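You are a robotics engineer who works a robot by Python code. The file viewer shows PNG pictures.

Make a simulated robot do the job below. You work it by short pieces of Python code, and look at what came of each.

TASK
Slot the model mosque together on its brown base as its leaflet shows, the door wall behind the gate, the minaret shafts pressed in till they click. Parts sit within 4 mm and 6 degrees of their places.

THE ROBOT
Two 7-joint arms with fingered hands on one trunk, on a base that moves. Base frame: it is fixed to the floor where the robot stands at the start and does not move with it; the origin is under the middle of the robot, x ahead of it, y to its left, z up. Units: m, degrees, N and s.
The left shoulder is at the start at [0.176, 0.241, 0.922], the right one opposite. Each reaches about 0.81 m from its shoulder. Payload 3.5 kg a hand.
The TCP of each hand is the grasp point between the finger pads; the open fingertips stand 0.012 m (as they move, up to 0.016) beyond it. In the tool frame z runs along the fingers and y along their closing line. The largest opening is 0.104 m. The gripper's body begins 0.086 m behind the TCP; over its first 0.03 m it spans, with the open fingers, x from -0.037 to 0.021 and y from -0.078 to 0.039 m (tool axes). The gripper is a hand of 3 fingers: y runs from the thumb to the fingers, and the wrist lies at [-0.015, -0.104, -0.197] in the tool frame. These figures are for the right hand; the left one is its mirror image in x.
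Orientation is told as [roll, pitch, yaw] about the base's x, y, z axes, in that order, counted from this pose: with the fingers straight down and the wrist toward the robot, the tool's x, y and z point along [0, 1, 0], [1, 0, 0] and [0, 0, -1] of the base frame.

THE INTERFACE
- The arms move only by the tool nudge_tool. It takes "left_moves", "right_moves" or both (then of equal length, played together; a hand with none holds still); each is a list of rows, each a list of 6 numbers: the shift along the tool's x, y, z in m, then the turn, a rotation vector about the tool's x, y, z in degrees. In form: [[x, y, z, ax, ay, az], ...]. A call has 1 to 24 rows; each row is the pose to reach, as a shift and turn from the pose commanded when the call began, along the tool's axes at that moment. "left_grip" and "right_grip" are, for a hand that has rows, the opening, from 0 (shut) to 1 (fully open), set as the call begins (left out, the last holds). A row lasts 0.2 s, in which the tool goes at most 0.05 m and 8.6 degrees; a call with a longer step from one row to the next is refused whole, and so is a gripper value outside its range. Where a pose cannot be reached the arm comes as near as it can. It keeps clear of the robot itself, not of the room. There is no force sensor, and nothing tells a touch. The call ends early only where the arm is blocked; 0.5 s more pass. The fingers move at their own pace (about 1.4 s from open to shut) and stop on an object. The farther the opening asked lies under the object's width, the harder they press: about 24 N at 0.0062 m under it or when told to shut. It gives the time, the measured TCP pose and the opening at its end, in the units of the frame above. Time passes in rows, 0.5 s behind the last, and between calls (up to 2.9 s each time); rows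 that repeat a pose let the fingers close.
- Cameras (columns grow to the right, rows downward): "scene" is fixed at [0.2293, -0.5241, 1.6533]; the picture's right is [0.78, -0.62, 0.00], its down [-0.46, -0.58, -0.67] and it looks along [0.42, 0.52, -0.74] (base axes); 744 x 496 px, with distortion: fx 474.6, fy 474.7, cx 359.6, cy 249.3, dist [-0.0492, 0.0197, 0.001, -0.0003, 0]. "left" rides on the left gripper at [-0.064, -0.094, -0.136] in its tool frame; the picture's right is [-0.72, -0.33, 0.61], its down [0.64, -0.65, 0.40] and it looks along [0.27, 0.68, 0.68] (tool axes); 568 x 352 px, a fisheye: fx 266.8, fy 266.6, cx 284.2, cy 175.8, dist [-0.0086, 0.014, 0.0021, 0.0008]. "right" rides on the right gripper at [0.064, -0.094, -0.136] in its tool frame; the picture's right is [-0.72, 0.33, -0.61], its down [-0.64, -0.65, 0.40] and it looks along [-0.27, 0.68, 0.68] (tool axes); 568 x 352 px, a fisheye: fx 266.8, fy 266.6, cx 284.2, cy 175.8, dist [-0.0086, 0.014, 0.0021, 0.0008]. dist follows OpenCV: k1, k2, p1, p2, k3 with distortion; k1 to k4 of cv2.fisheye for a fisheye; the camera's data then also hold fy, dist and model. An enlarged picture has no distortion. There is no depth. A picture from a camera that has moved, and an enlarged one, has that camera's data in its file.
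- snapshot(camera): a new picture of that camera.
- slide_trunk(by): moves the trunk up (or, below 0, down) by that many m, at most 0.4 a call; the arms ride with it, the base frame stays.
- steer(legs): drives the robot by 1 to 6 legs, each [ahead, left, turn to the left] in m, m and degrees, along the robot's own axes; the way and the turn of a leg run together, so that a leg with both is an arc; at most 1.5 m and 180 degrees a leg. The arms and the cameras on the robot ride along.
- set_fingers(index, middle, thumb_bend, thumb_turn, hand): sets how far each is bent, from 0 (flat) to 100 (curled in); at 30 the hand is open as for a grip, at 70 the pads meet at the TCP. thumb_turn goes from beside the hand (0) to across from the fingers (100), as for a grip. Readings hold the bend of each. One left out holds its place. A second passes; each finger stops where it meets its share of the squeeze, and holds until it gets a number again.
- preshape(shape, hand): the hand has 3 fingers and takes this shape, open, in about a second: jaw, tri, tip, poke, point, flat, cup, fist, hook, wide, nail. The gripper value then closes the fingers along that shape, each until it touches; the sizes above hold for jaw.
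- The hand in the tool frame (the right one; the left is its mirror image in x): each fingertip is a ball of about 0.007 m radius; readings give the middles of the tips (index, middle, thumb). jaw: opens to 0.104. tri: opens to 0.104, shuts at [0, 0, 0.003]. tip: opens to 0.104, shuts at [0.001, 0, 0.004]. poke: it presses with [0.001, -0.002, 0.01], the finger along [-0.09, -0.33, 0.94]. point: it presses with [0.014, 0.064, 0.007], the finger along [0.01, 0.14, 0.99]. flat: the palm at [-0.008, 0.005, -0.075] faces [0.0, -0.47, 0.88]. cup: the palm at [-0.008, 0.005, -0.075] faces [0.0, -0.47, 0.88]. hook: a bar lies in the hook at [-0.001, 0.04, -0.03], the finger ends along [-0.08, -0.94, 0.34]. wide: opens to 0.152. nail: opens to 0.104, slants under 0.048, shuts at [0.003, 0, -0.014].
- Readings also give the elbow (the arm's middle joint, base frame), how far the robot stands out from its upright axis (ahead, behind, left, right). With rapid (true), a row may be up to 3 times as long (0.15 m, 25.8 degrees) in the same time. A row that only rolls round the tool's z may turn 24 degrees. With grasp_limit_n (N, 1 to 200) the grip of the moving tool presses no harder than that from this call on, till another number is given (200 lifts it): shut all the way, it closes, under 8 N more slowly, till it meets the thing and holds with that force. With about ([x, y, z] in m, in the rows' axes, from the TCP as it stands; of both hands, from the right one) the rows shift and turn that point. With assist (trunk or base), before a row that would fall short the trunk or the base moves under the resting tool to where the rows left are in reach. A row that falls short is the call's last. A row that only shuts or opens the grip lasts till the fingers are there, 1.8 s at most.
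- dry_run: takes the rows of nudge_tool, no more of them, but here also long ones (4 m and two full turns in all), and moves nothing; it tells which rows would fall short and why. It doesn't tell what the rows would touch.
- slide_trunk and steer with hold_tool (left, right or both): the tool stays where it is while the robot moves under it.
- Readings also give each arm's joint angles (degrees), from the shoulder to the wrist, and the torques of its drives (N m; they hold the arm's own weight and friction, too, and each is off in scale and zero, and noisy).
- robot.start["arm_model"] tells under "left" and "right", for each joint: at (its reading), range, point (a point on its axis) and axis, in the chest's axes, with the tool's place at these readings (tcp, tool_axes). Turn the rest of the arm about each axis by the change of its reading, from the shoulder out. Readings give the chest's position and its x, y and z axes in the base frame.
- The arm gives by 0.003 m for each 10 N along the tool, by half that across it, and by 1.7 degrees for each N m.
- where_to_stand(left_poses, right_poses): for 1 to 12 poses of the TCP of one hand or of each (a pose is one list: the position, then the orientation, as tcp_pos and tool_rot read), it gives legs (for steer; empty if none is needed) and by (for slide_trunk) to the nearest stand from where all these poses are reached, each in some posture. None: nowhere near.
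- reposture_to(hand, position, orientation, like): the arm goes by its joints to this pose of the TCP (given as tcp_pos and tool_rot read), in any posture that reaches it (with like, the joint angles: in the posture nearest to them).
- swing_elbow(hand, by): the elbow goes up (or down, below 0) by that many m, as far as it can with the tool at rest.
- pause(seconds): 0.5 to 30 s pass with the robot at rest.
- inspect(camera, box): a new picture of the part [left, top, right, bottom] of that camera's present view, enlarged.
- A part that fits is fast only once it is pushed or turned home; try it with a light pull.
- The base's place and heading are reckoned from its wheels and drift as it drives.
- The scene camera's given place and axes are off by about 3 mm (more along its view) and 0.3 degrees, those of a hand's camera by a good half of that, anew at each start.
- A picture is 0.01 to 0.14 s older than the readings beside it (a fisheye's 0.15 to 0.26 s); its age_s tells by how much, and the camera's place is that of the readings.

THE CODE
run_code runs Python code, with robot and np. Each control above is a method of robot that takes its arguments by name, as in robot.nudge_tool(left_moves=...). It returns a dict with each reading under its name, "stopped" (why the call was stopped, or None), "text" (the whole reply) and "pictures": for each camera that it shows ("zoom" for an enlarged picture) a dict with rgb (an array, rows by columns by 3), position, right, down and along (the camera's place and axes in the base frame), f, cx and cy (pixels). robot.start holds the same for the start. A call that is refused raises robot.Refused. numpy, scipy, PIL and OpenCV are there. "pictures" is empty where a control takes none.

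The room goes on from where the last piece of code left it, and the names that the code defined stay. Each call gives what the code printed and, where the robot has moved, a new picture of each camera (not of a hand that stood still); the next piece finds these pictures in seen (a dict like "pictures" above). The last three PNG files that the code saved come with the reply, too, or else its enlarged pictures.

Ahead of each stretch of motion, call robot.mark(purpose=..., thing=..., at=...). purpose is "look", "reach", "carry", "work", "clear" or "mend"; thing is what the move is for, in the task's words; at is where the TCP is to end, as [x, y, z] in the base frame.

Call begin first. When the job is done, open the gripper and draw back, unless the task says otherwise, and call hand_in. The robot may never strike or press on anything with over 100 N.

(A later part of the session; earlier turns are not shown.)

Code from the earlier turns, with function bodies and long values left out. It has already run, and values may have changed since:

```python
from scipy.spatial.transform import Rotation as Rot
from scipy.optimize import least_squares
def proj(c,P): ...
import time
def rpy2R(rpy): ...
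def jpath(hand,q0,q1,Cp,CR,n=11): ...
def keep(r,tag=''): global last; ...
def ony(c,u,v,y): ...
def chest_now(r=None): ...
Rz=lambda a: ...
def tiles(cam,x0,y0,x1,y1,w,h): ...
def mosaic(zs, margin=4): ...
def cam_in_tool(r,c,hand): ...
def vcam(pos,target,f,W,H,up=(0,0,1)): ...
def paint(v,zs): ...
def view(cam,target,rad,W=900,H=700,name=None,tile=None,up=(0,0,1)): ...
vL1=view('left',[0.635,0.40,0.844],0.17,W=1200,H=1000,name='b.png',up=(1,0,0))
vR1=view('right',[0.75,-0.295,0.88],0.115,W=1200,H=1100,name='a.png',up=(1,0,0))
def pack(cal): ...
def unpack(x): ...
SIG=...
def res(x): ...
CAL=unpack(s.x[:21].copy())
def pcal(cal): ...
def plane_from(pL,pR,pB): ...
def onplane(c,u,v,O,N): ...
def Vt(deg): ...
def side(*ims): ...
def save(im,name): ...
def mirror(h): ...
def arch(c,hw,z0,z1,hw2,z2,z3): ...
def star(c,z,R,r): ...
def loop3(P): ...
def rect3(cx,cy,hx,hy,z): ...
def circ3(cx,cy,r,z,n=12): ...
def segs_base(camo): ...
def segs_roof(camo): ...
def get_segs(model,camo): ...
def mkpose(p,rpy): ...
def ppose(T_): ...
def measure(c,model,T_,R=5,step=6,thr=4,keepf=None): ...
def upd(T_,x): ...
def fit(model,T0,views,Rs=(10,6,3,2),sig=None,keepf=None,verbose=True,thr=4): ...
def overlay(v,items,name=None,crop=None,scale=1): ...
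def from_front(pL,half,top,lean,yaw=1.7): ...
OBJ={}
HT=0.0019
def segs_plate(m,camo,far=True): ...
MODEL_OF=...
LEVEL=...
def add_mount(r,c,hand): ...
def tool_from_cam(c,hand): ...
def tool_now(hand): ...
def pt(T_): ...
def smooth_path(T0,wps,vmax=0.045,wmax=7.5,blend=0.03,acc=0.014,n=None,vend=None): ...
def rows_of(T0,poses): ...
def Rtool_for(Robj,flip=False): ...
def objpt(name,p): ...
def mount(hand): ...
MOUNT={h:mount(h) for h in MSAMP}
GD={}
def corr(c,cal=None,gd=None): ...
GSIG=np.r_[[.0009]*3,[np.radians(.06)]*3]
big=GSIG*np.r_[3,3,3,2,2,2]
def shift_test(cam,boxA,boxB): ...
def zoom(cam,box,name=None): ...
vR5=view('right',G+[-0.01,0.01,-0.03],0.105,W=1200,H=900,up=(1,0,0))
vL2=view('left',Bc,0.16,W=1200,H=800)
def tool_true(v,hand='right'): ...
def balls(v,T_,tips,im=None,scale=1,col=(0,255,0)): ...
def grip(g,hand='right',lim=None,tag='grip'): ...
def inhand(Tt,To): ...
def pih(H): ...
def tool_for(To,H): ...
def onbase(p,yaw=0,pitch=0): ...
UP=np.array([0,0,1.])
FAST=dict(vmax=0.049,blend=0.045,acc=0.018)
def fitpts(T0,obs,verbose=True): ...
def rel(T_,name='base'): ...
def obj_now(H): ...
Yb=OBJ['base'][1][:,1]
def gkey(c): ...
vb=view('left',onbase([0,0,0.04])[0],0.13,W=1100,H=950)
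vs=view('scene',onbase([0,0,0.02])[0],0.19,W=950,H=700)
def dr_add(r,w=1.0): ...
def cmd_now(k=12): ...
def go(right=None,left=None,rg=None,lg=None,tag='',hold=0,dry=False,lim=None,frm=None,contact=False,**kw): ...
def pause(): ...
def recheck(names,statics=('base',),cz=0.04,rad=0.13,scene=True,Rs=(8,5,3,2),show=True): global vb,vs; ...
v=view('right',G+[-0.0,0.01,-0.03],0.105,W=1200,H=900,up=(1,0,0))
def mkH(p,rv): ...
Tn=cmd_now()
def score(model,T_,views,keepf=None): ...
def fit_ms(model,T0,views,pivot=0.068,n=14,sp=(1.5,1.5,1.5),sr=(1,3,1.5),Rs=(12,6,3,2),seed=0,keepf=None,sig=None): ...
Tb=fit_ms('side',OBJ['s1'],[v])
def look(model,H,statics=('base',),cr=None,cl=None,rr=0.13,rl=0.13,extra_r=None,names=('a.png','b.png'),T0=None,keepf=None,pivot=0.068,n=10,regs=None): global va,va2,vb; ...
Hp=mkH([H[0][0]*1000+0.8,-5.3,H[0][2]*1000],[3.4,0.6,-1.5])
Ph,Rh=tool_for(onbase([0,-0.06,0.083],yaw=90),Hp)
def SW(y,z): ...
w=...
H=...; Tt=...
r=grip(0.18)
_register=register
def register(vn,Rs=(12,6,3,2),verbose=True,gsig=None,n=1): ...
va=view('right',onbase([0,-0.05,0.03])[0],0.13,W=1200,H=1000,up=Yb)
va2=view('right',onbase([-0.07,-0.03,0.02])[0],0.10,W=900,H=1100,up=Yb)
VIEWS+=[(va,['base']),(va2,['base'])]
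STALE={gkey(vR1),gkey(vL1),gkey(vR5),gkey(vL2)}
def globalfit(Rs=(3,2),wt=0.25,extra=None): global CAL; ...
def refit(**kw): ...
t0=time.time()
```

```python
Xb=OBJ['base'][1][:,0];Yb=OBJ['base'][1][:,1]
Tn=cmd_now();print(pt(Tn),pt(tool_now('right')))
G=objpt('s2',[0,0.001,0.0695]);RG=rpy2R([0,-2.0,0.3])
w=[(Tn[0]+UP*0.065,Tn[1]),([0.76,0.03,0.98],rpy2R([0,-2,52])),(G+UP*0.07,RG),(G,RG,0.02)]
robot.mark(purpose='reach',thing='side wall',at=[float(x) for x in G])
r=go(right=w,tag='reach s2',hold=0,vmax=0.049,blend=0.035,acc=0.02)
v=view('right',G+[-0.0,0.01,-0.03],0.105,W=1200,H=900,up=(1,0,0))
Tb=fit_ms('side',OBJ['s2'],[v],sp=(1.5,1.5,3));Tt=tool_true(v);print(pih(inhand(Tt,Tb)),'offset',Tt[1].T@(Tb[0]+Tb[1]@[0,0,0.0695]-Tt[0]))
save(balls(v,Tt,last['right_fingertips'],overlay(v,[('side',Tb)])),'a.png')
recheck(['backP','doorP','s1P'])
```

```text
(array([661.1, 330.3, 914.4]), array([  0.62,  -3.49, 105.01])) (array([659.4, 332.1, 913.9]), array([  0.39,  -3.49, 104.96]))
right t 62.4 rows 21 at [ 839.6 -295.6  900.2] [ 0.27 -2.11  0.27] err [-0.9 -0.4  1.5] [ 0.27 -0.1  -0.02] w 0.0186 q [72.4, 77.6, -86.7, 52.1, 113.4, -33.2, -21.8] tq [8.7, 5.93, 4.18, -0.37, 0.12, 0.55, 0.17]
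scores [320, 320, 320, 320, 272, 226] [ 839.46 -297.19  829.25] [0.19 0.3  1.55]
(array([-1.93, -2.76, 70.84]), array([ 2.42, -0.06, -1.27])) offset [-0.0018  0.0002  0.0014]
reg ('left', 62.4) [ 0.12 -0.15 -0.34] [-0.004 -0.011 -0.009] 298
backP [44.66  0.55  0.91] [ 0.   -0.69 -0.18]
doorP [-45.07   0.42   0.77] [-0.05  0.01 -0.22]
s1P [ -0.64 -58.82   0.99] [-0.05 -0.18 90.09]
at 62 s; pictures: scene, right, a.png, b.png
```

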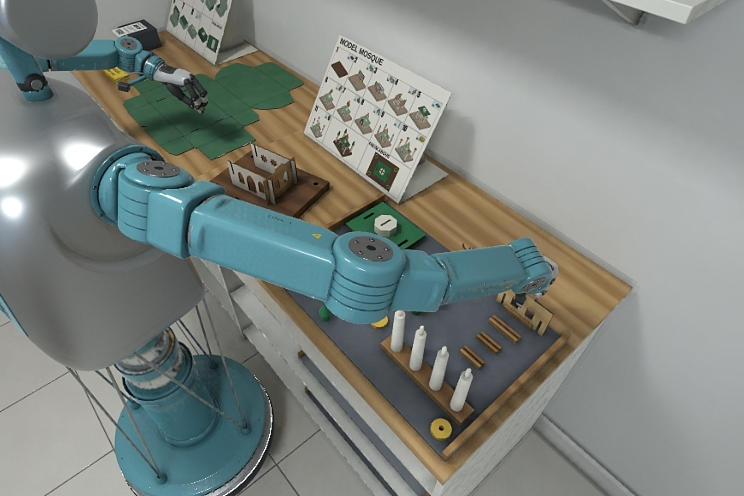

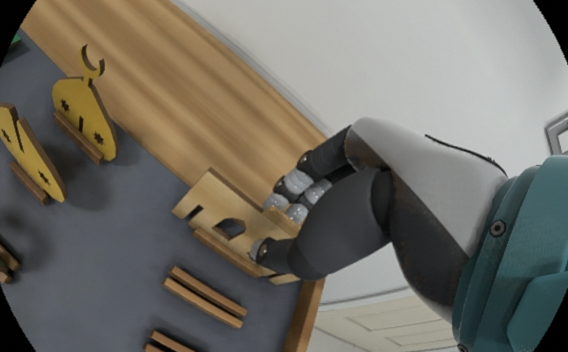

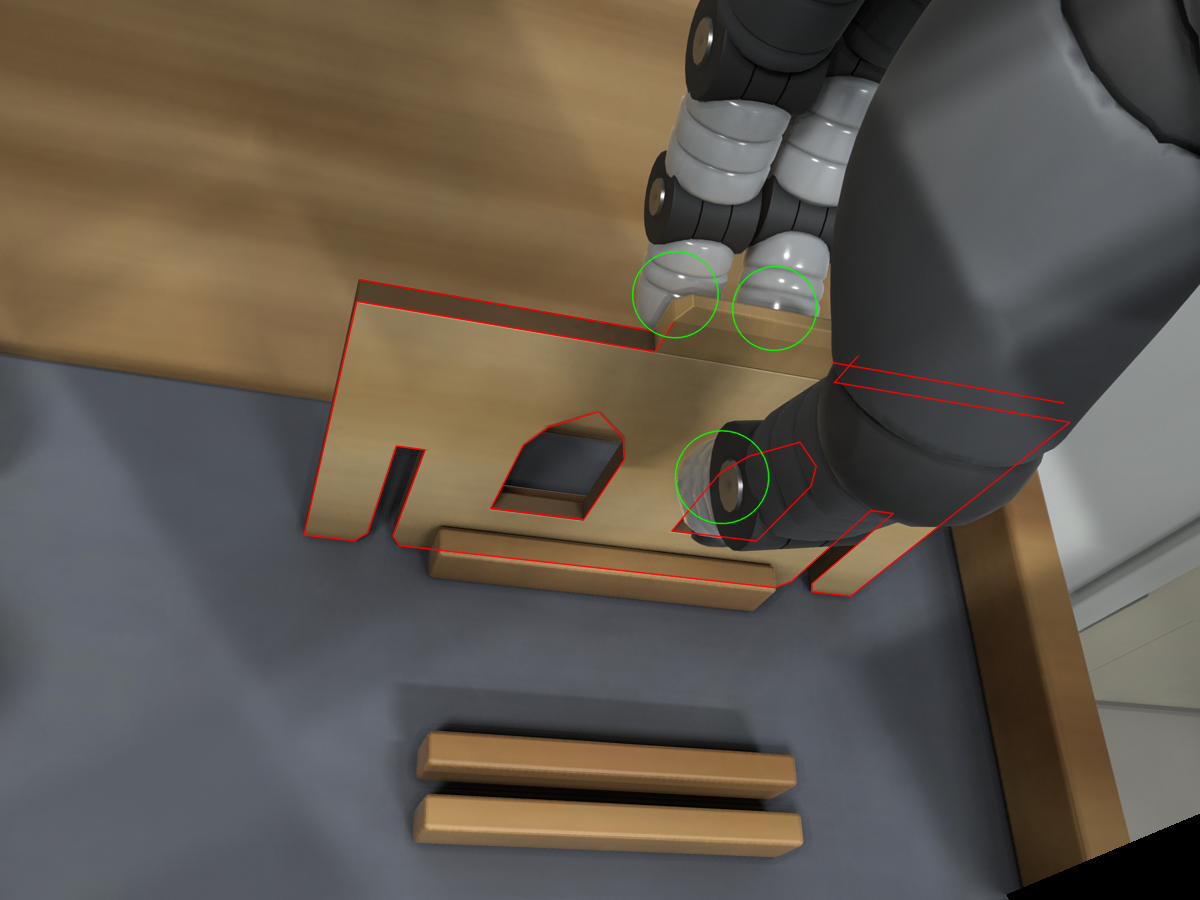

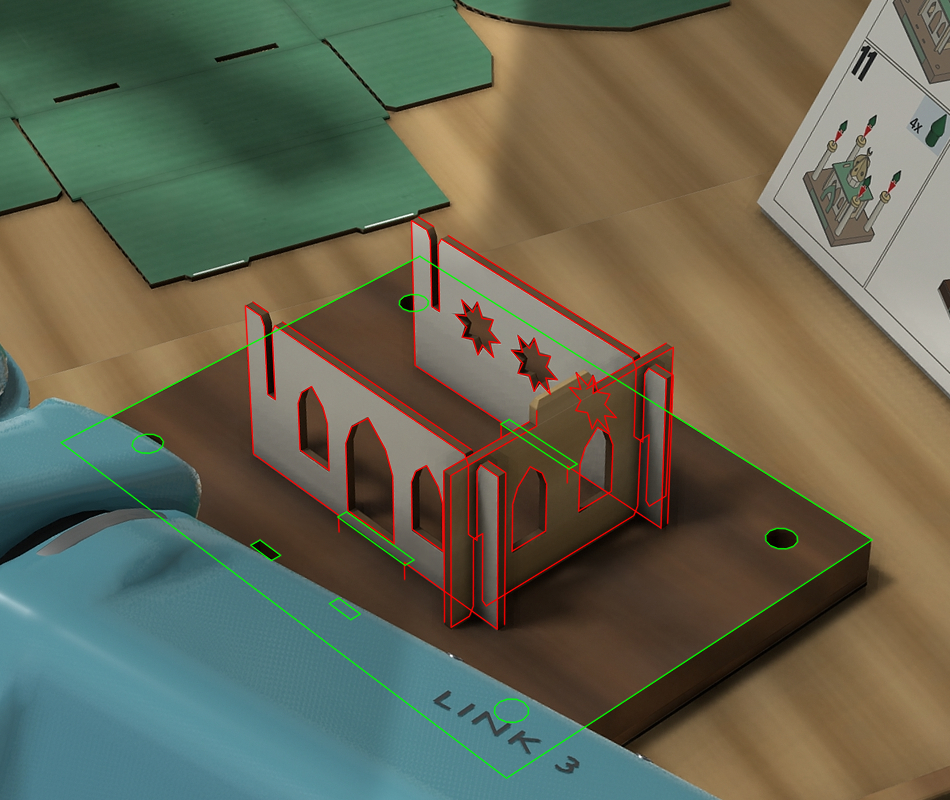

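```python
r=grip(0.0);dr_add(r,0.5)
Hp=mkH([-1.8,-6.3,70.2],[3.7,0.0,-2.5])
Tn=cmd_now()
Ph,Rh=tool_for(onbase([-0.0002,0.0605,0.082],yaw=90),Hp)
w=[(Tn[0]+UP*0.02,Tn[1],0.02),(Tn[0]+UP*0.125,Tn[1]),([0.745,0.06,1.025],rpy2R([0,0,55])),(Ph+UP*0.028,Rh),(Ph,Rh,0.02)]
robot.mark(purpose='carry',thing='side wall',at=[float(x) for x in Ph-UP*0.081])
r=go(right=w,tag='carry s2',**FAST)
if r:
    pause()
    Tt,To,H=look('side',Hp,statics=('base','backP','doorP'),cr=onbase([0,0.05,0.08])[0],cl=onbase([0,0.04,0.075])[0],extra_r=onbase([-0.07,0.06,0.02])[0])
```

```text
t 63.7 w 0.0 [70.0, 71.0, 69.0, 100.0] [[0.0062, 0.0051, 0.004], [-0.0114, 0.0063, 0.0035], [0.0002, -0.0081, 0.0031]] [0.8388, -0.2941, 0.8984] [0.2, -2.1, 0.3]
right t 68.8 rows 23 at [621.6 445.1 996.7] [  0.13  -3.63 105.47] err [-1.5  0.4  0.1] [-0.08  0.03 -0.07] w 0.0 q [88.3, 14.1, -84.0, 84.9, 97.5, -55.5, -24.9] tq [14.31, 0.36, 6.03, 1.49, 0.18, 0.6, 0.1]
reg ('right', 69.3) [-1.01 -0.62 -1.27] [ 0.035 -0.033  0.053] 1498
reg ('left', 69.3) [ 0.09 -0.16 -0.48] [-0.026 -0.009 -0.008] 838
scores [351, 351, 351, 351, 245, 245] [624.08 441.28 926.64] [ -0.61   1.32 111.18]
   own rel [-1.98 58.82 82.52] [-0.62  1.31 93.14]
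side [624.15 441.57 926.12] [ -0.7    1.3  111.08] [(416, 338, 0.4), (434, 351, 0.4)]
   both rel [-1.82 59.07 82.  ] [-0.7   1.29 93.03]
   in hand [-2.83 -8.04 69.01] [ 4.94 -0.66 -5.59]
at 69 s; pictures: scene, right, a.png, b.png
```

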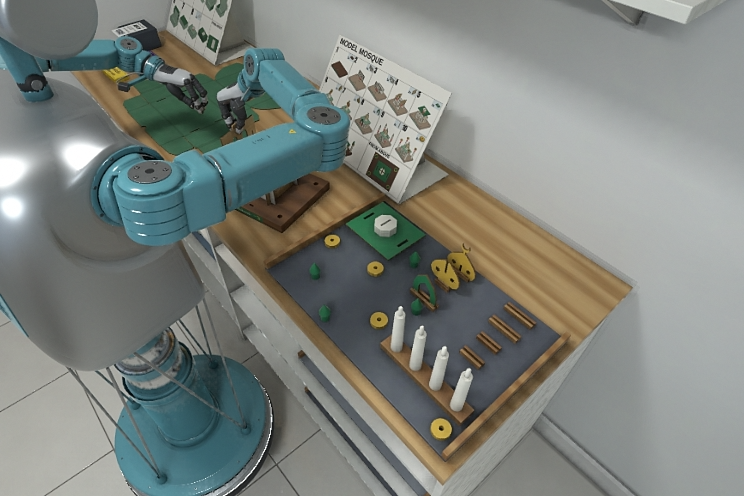

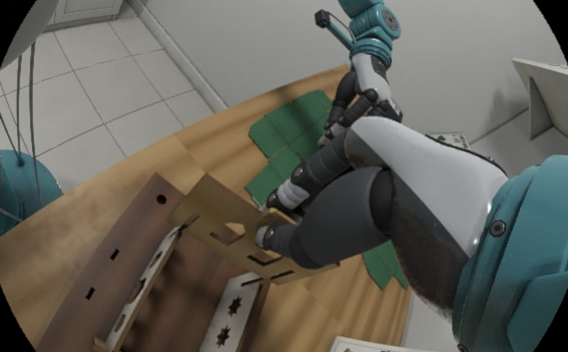

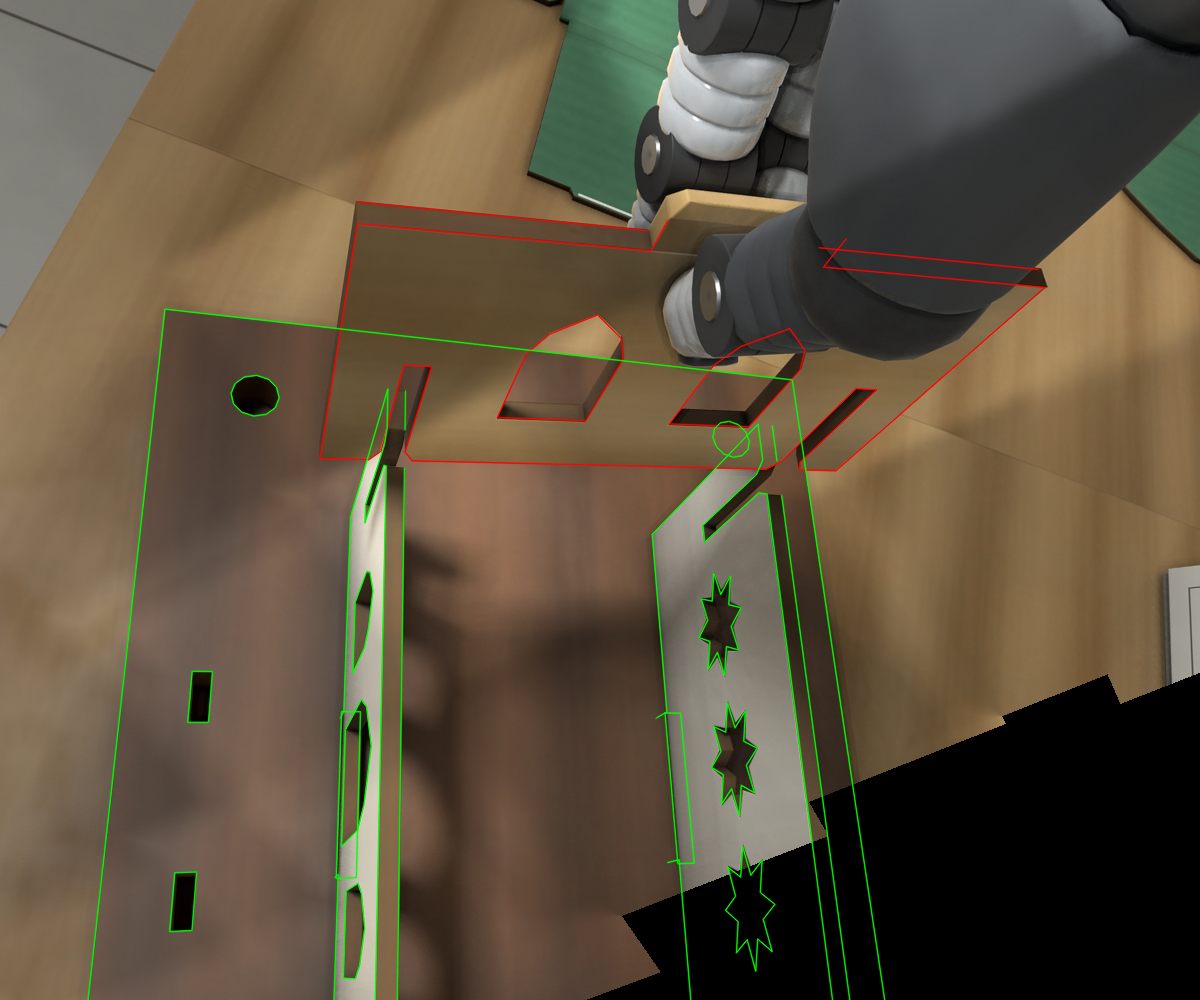

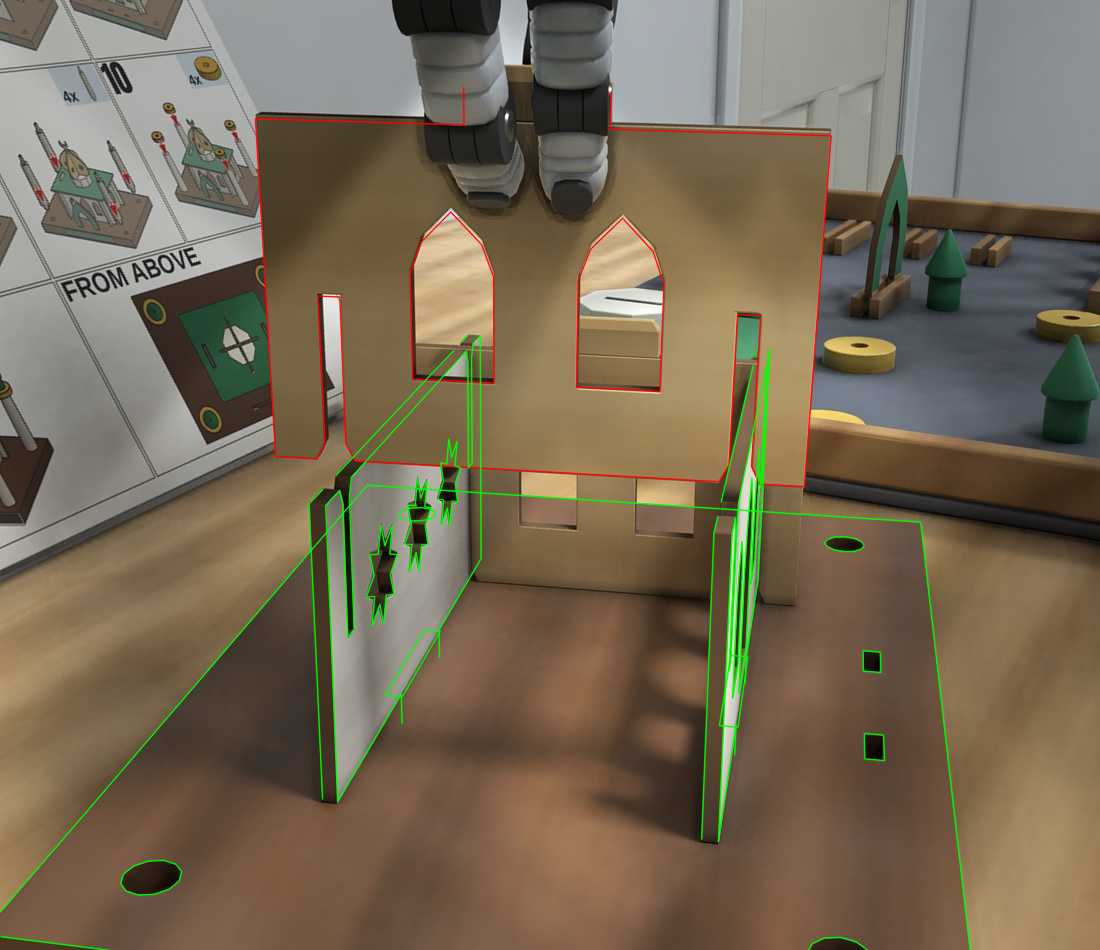

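```python
VIEWS+=[(va,['base']),(va2,['base'])]
def SW(y,z): return tool_for(onbase([-0.0002,y,z],yaw=90.0),H)
w=[SW(0.0605,0.080)+(0.004,),SW(0.0605,0.070)+(0.004,),SW(0.0605,0.044)+(0.01,),SW(0.0605,0.032)+(0.005,),SW(0.0605,0.0010)+(0.01,)]
robot.mark(purpose='carry',thing='side wall',at=[float(x) for x in w[-1][0]])
r=go(right=w,frm=Tt,tag='insert s2',contact=True,vmax=0.01,wmax=4,blend=0.0015,acc=0.004)
vb=view('left',onbase([0,0.04,0.05])[0],0.12,W=1100,H=950,name='b.png')
```

```text
right t 72.5 rows 15 at [623.4 446.4 916.2] [  0.62  -4.92 102.71] err [-0.7  0.8  0.4] [ 0.11 -0.3   0.32] w 0.0 q [79.8, 13.8, -87.6, 81.4, 92.6, -47.4, -27.5] tq [14.32, -1.16, 5.78, 1.83, 0.24, 0.65, 0.16]
at 73 s; pictures: scene, right, b.png
```

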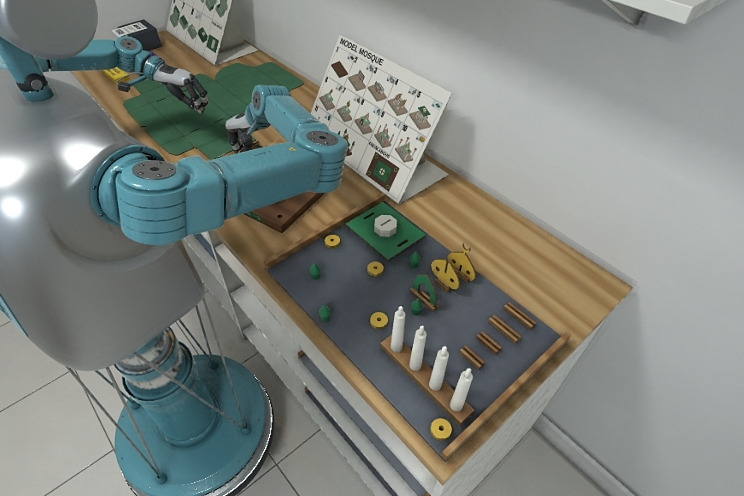

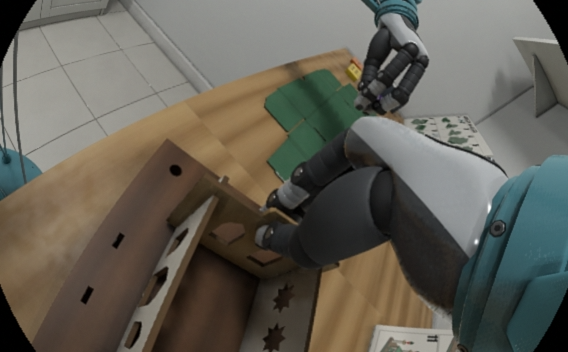

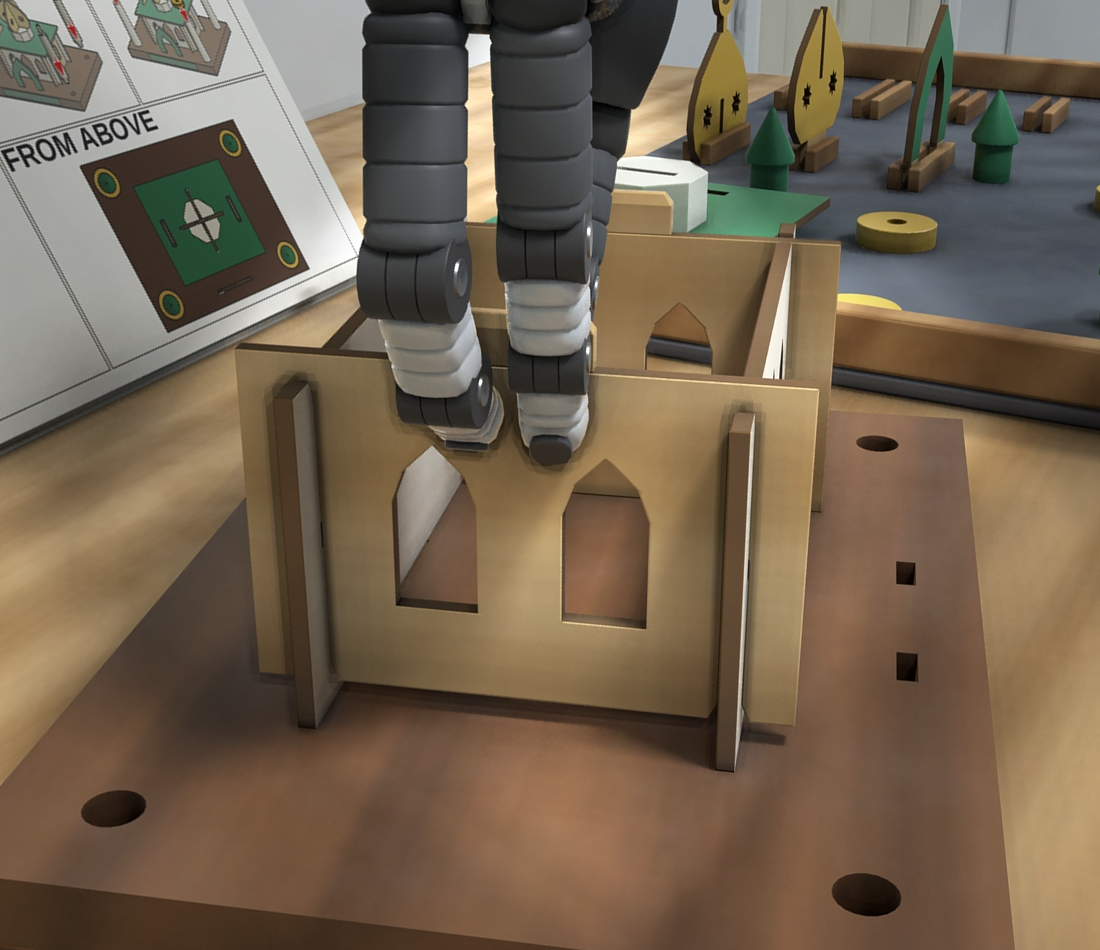

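```python
_sp=smooth_path
def smooth_path(T0,wps,pre=0,n=None,**kw):
    p=_sp(T0,wps,n=None if n is None else n-pre,**kw);return [T0]*pre+p
OBJ['s2P']=onbase([0,0.0605,0.0009],yaw=90);MODEL_OF['s2P']='side'
Tn=cmd_now()
RG=rpy2R([0,0,1.0]);G=objpt('roof',[0,0.0022,0.016])
w=[(Tn[0]+UP*0.055,Tn[1]),([0.72,0.22,0.965],rpy2R([0,0,45])),(G+UP*0.06,RG),(G,RG,0.02)]
robot.mark(purpose='reach',thing='roof',at=[float(x) for x in G])
r=go(right=w,rg=0.66,tag='reach roof',pre=2,vmax=0.049,blend=0.03,acc=0.02)
v=view('right',G+[-0.0,0.02,-0.015],0.12,W=1200,H=1000,up=(1,0,0))
Tb=fit_ms('roof',OBJ['roof'],[v],pivot=0,sp=(1.5,1.5,3),sr=(.2,.2,.3),sig=[10,10,10,.2,.2,.5]);Tt=tool_true(v);print(pih(inhand(Tt,Tb)))
save(balls(v,Tt,last['right_fingertips'],overlay(v,[('roof',Tb)])),'a.png')
recheck(['backP','doorP','s1P','s2P'],scene=True)
overlay(vb,[(MODEL_OF[n],OBJ[n]) for n in ['backP','doorP','s1P','s2P']],'c.png');
```

```text
right t 79.0 rows 22 at [782.5  64.1 858.4] [ 0.04 -0.03  0.92] err [ 1.1 -0.7 -1.1] [ 0.04 -0.03 -0.08] w 0.068 q [74.0, 61.3, -92.5, 106.2, 34.2, -58.9, 78.7] tq [10.37, 3.63, 5.51, 1.39, -0.44, 0.21, 0.15]
scores [463, 437, 437, 437, 437, 437] [781.16  62.2  843.75] [-0.09 -0.11  1.48]
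(array([-1.91, -1.36, 14.7 ]), array([-0.08, -0.12, -0.55]))
reg ('left', 79.0) [-0.31  0.24 -2.05] [-0.325 -0.07   0.044] 276
backP [44.67  0.48  1.29] [-0.15  0.23 -0.23]
doorP [-44.92   0.78   0.57] [ 0.05  0.07 -0.12]
s1P [ -0.21 -60.05   1.42] [-0.29  0.54 89.61]
s2P [-0.07 61.26  0.99] [-0.   -0.4  90.05]
at 79 s; pictures: scene, right, a.png, b.png, c.png
```

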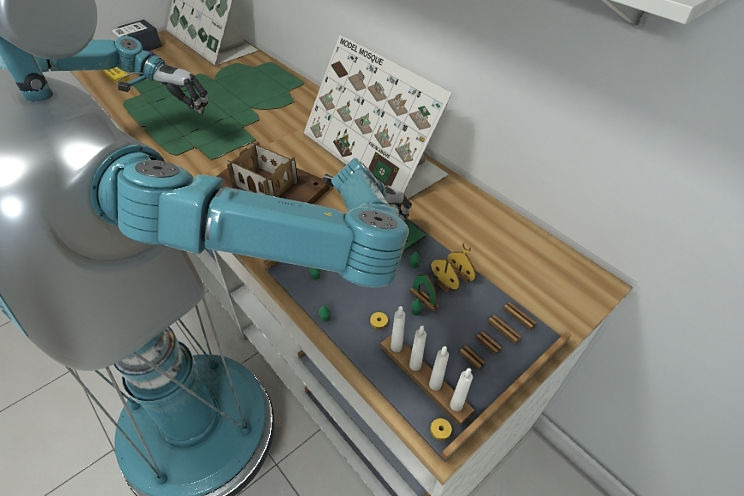

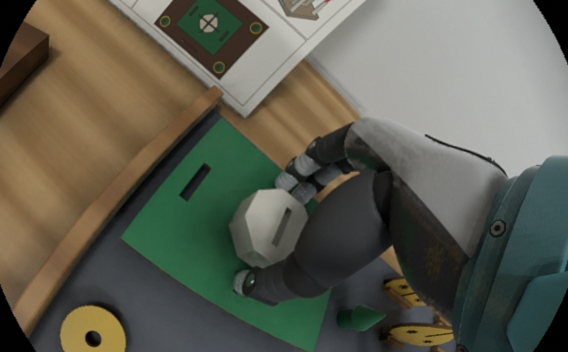

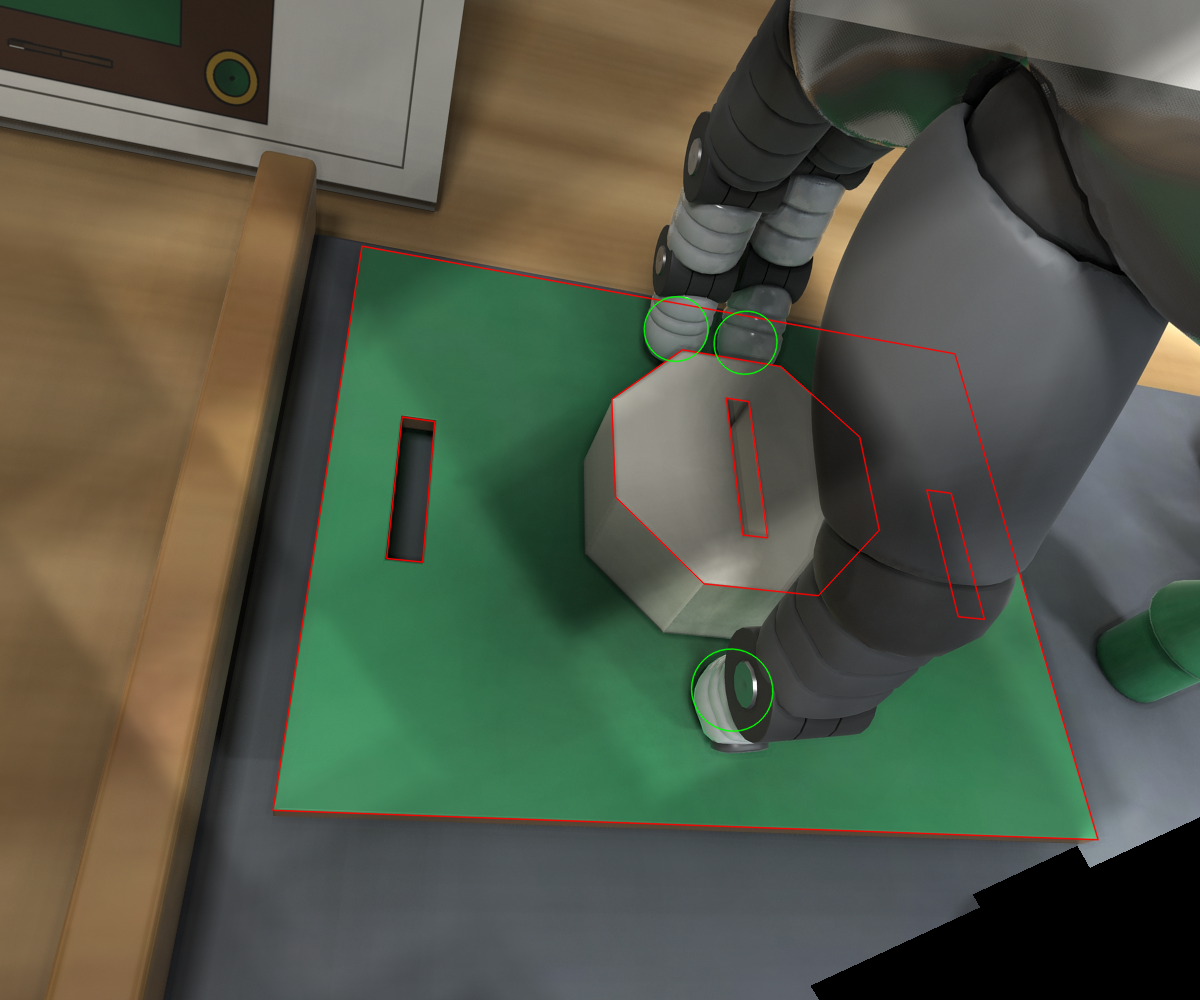

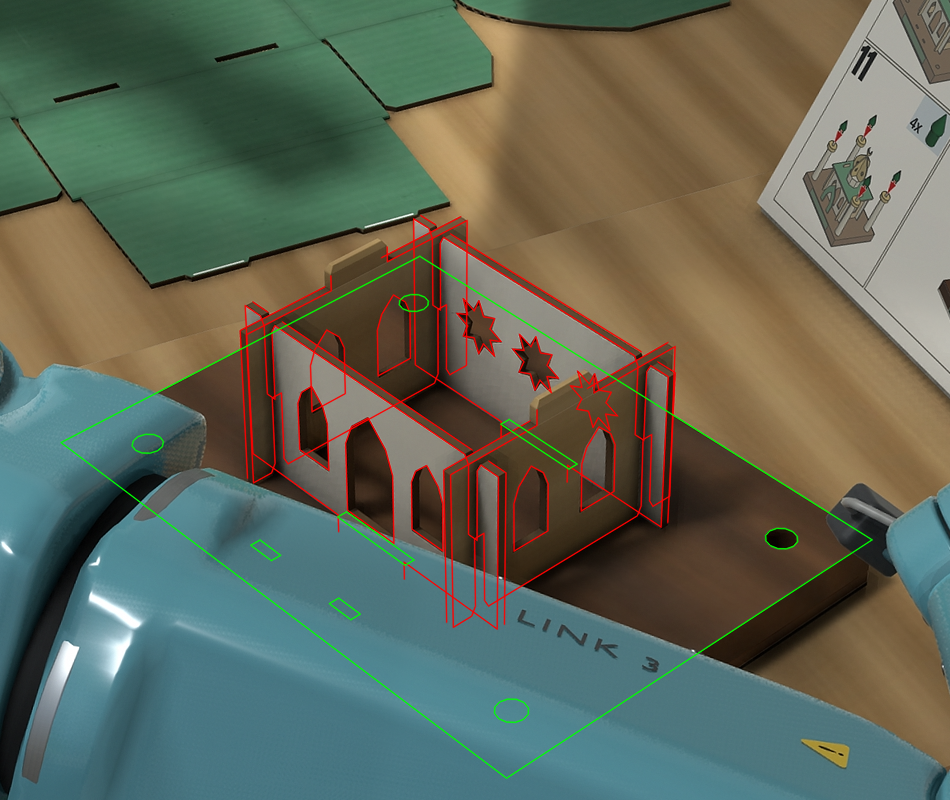

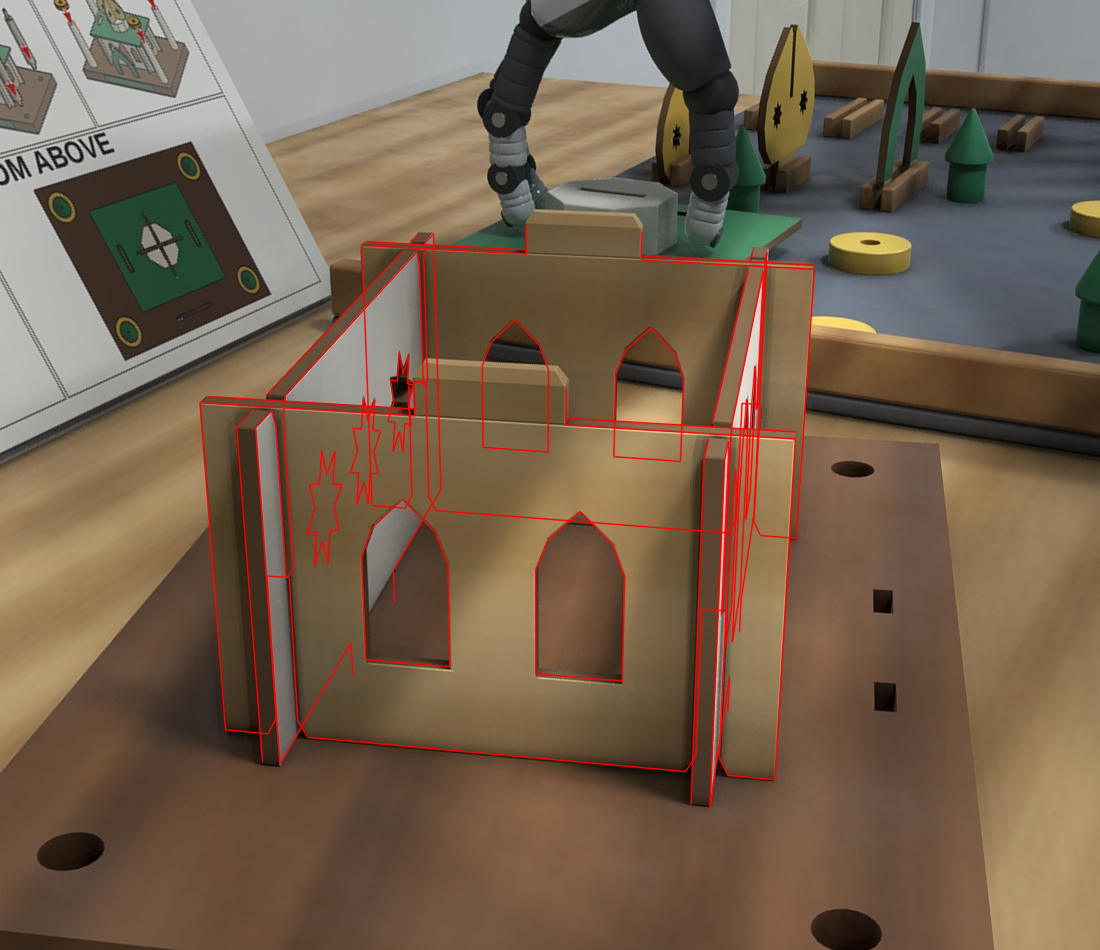

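```python
BOX=dict(back=[((0,0,.0375),(HT,.074,.0375))],door=[((0,0,.0375),(HT,.074,.0375))],side=[((0,0,.0375),(HT,.059,.0375)),((0,0,.08),(HT,.015,.005))],
 roof=[((0,0,-.002),(.061,.076,.002)),((0,0,.011),(.024,.024,.011))],domeA=[((0,0,.024),(HT,.036,.024)),((0,0,.05),(HT,.015,.008))],domeB=[((0,0,.024),(HT,.036,.024)),((0,0,.05),(HT,.015,.008))])
OCC=['backP','doorP','s1P','s2P'];OCCX=[]
def visible(cpos,P,skip=None):
    ok=np.ones(len(P),bool)
    for model,T_ in [(MODEL_OF[n],OBJ[n]) for n in OCC]+OCCX:
        if model not in BOX: continue
        if skip is not None and np.linalg.norm(T_[0]-skip[0])<0.008 and Rot.from_matrix(T_[1].T@skip[1]).magnitude()<0.3: continue
        o=T_[1].T@(cpos-T_[0]);Q=(P-T_[0])@T_[1];d=Q-o;L=np.linalg.norm(d,axis=1)
        for c,h in BOX[model]:
            c=np.array(c);h=np.array(h)+0.0006
            with np.errstate(divide='ignore',invalid='ignore'):
                t1=(c-h-o)/d;t2=(c+h-o)/d
            tn=np.minimum(t1,t2).max(1);tf=np.maximum(t1,t2).min(1)
            ok&=~((tn<tf)&(tn<1-0.002/L)&(tf>0))
    return ok
_measure=measure
def measure(c,model,T_,R=5,step=6,thr=4,keepf=None):
    P,q,N=_measure(c,model,T_,R,step,thr,keepf)
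    if len(P) and OCC and c.get('occ',False):
        ok=visible(c['position'],T_[0]+P@T_[1].T,T_);return P[ok],q[ok],N[ok]
    return P,q,N
_view=view
def view(*a,**k):
    v=_view(*a,**k);v['occ']=True;return v
vb['occ']=True;vs['occ']=True;GD.pop(gkey(vb));register([(vb,['base'])],Rs=(4,3,2))
for n in OCC:
    OBJ[n]=fit(MODEL_OF[n],OBJ[n],[vb,vs],Rs=(4,3,2),verbose=False);print(n,*ppose(rel(OBJ[n])))
r=grip(0.0);dr_add(r,0.5)
v=view('right',G+[-0.0,0.02,-0.015],0.12,W=1200,H=1000,up=(1,0,0))
Tb=fit_ms('roof',OBJ['roof'],[v],pivot=0,sp=(1.5,1.5,1),sr=(.5,.5,1),n=6);Tt=tool_true(v);H=inhand(Tt,Tb);print(pih(H))
overlay(v,[('roof',Tb)],'a.png');
```

```text
reg ('left', 79.0) [-0.05 -0.13 -0.38] [-0.019  0.004  0.002] 232
backP [44.79  0.65  1.04] [ 0.05  0.11 -0.27]
doorP [-45.08   0.43   0.81] [-0.08  0.04 -0.27]
s1P [ -0.54 -59.77   1.1 ] [-0.01  0.56 89.97]
s2P [-0.07 61.74  0.94] [-0.03 -0.76 90.03]
t 80.7 w 0.0435 [53.0, 52.0, 55.0, 100.0] [[0.0053, 0.029, 0.004], [-0.0112, 0.03, 0.0037], [-0.0002, -0.031, 0.0032]] [0.7815, 0.0643, 0.8593] [-0.1, 0.0, 0.9]
scores [405, 405, 405, 405, 405, 405] [780.35  62.33 844.79] [-0.26 -1.26  1.11]
(array([-1.7 , -2.06, 13.58]), array([-1.22, -0.28, -0.2 ]))
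at 81 s; pictures: scene, right, a.png
```

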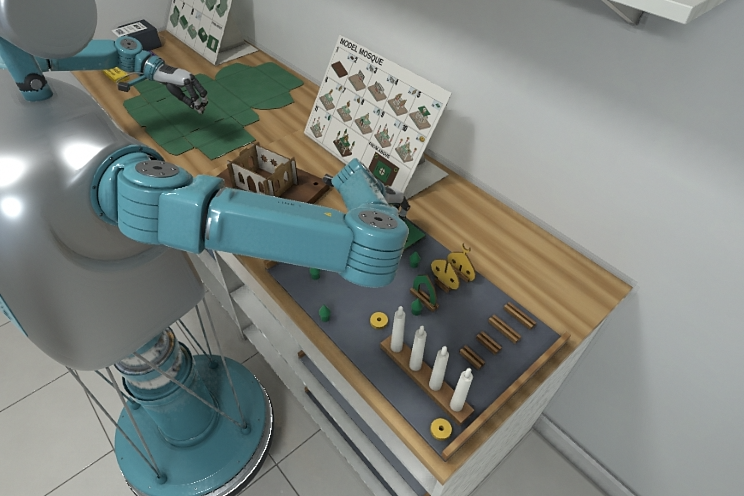

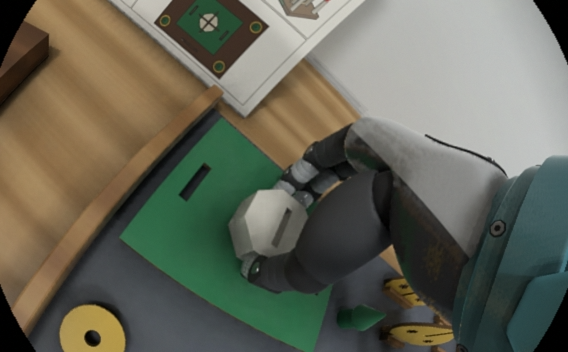

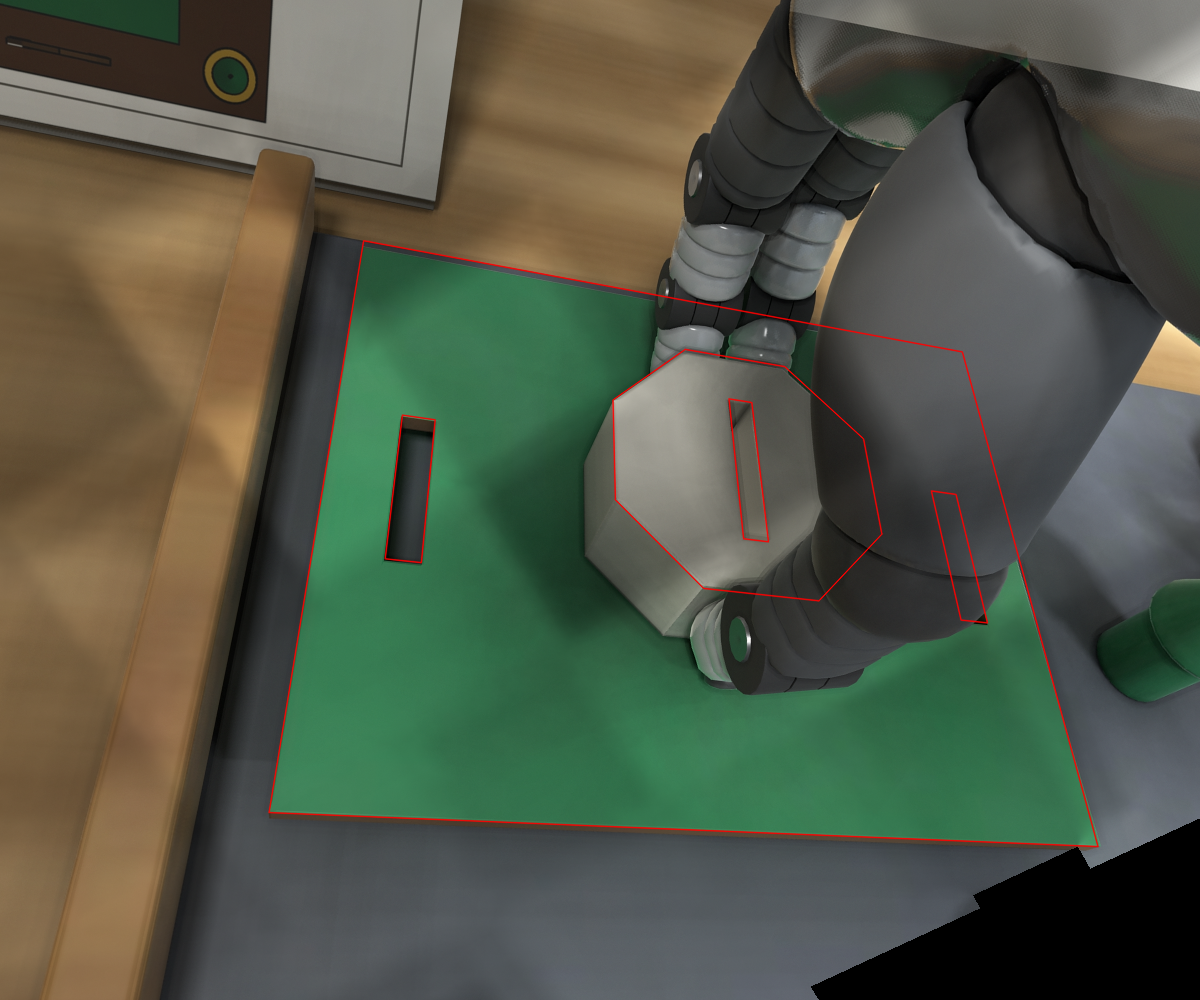

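```python
Hp=mkH([-1.8,-1.6,14.6],[-0.1,-0.2,-0.3])
Tn=cmd_now()
Ph,Rh=tool_for(onbase([-0.0003,0.0005,0.097]),Hp)
w=[(Tn[0]+UP*0.02,Tn[1],0.02),(Tn[0]+UP*0.125+[-0.02,0.03,0],Tn[1]),(Ph+UP*0.03,Rh),(Ph,Rh,0.02)]
robot.mark(purpose='carry',thing='roof',at=[float(x) for x in Ph-UP*0.017])
r=go(right=w,tag='carry roof',vmax=0.045,blend=0.045,acc=0.016)
if r:
    pause()
    Tt,To,H=look('roof',Hp,statics=('base','s2P'),regs=('base',),cr=onbase([-0.02,0.02,0.08])[0],rr=0.14,cl=onbase([0,0.0,0.06])[0],extra_r=onbase([-0.06,0.1,0.0])[0],pivot=0)
```

```text
right t 83.8 rows 14 at [645.2 388.4 954.3] [ 0.22 -0.08 17.82] err [ 0.4 -0.1 -1.4] [ 0.08 -0.16  0.07] w 0.0429 q [86.2, 12.5, -90.9, 106.5, 42.1, -90.5, 91.3] tq [13.29, -0.71, 5.88, 1.3, -0.77, 0.11, 0.18]
reg ('right', 84.3) [-0.07 -0.09  0.67] [-0.022  0.013 -0.055] 517
reg ('left', 84.3) [ 0.06 -0.18 -0.17] [ 0.015 -0.013 -0.006] 189
scores [413, 413, 413, 413, 413, 413] [642.89 386.34 941.02] [ 0.88 -0.33 18.3 ]
   own rel [-1.11  0.76 96.89] [ 0.89 -0.34  0.25]
roof [642.87 386.35 941.08] [ 0.89 -0.3  18.3 ] [(446, 425, 0.11), (364, 337, 0.1)]
   both rel [-1.13  0.77 96.95] [ 0.9  -0.3   0.25]
   in hand [-1.25 -2.5  14.16] [-0.21  0.63 -0.51]
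at 84 s; pictures: scene, right, a.png, b.png
```

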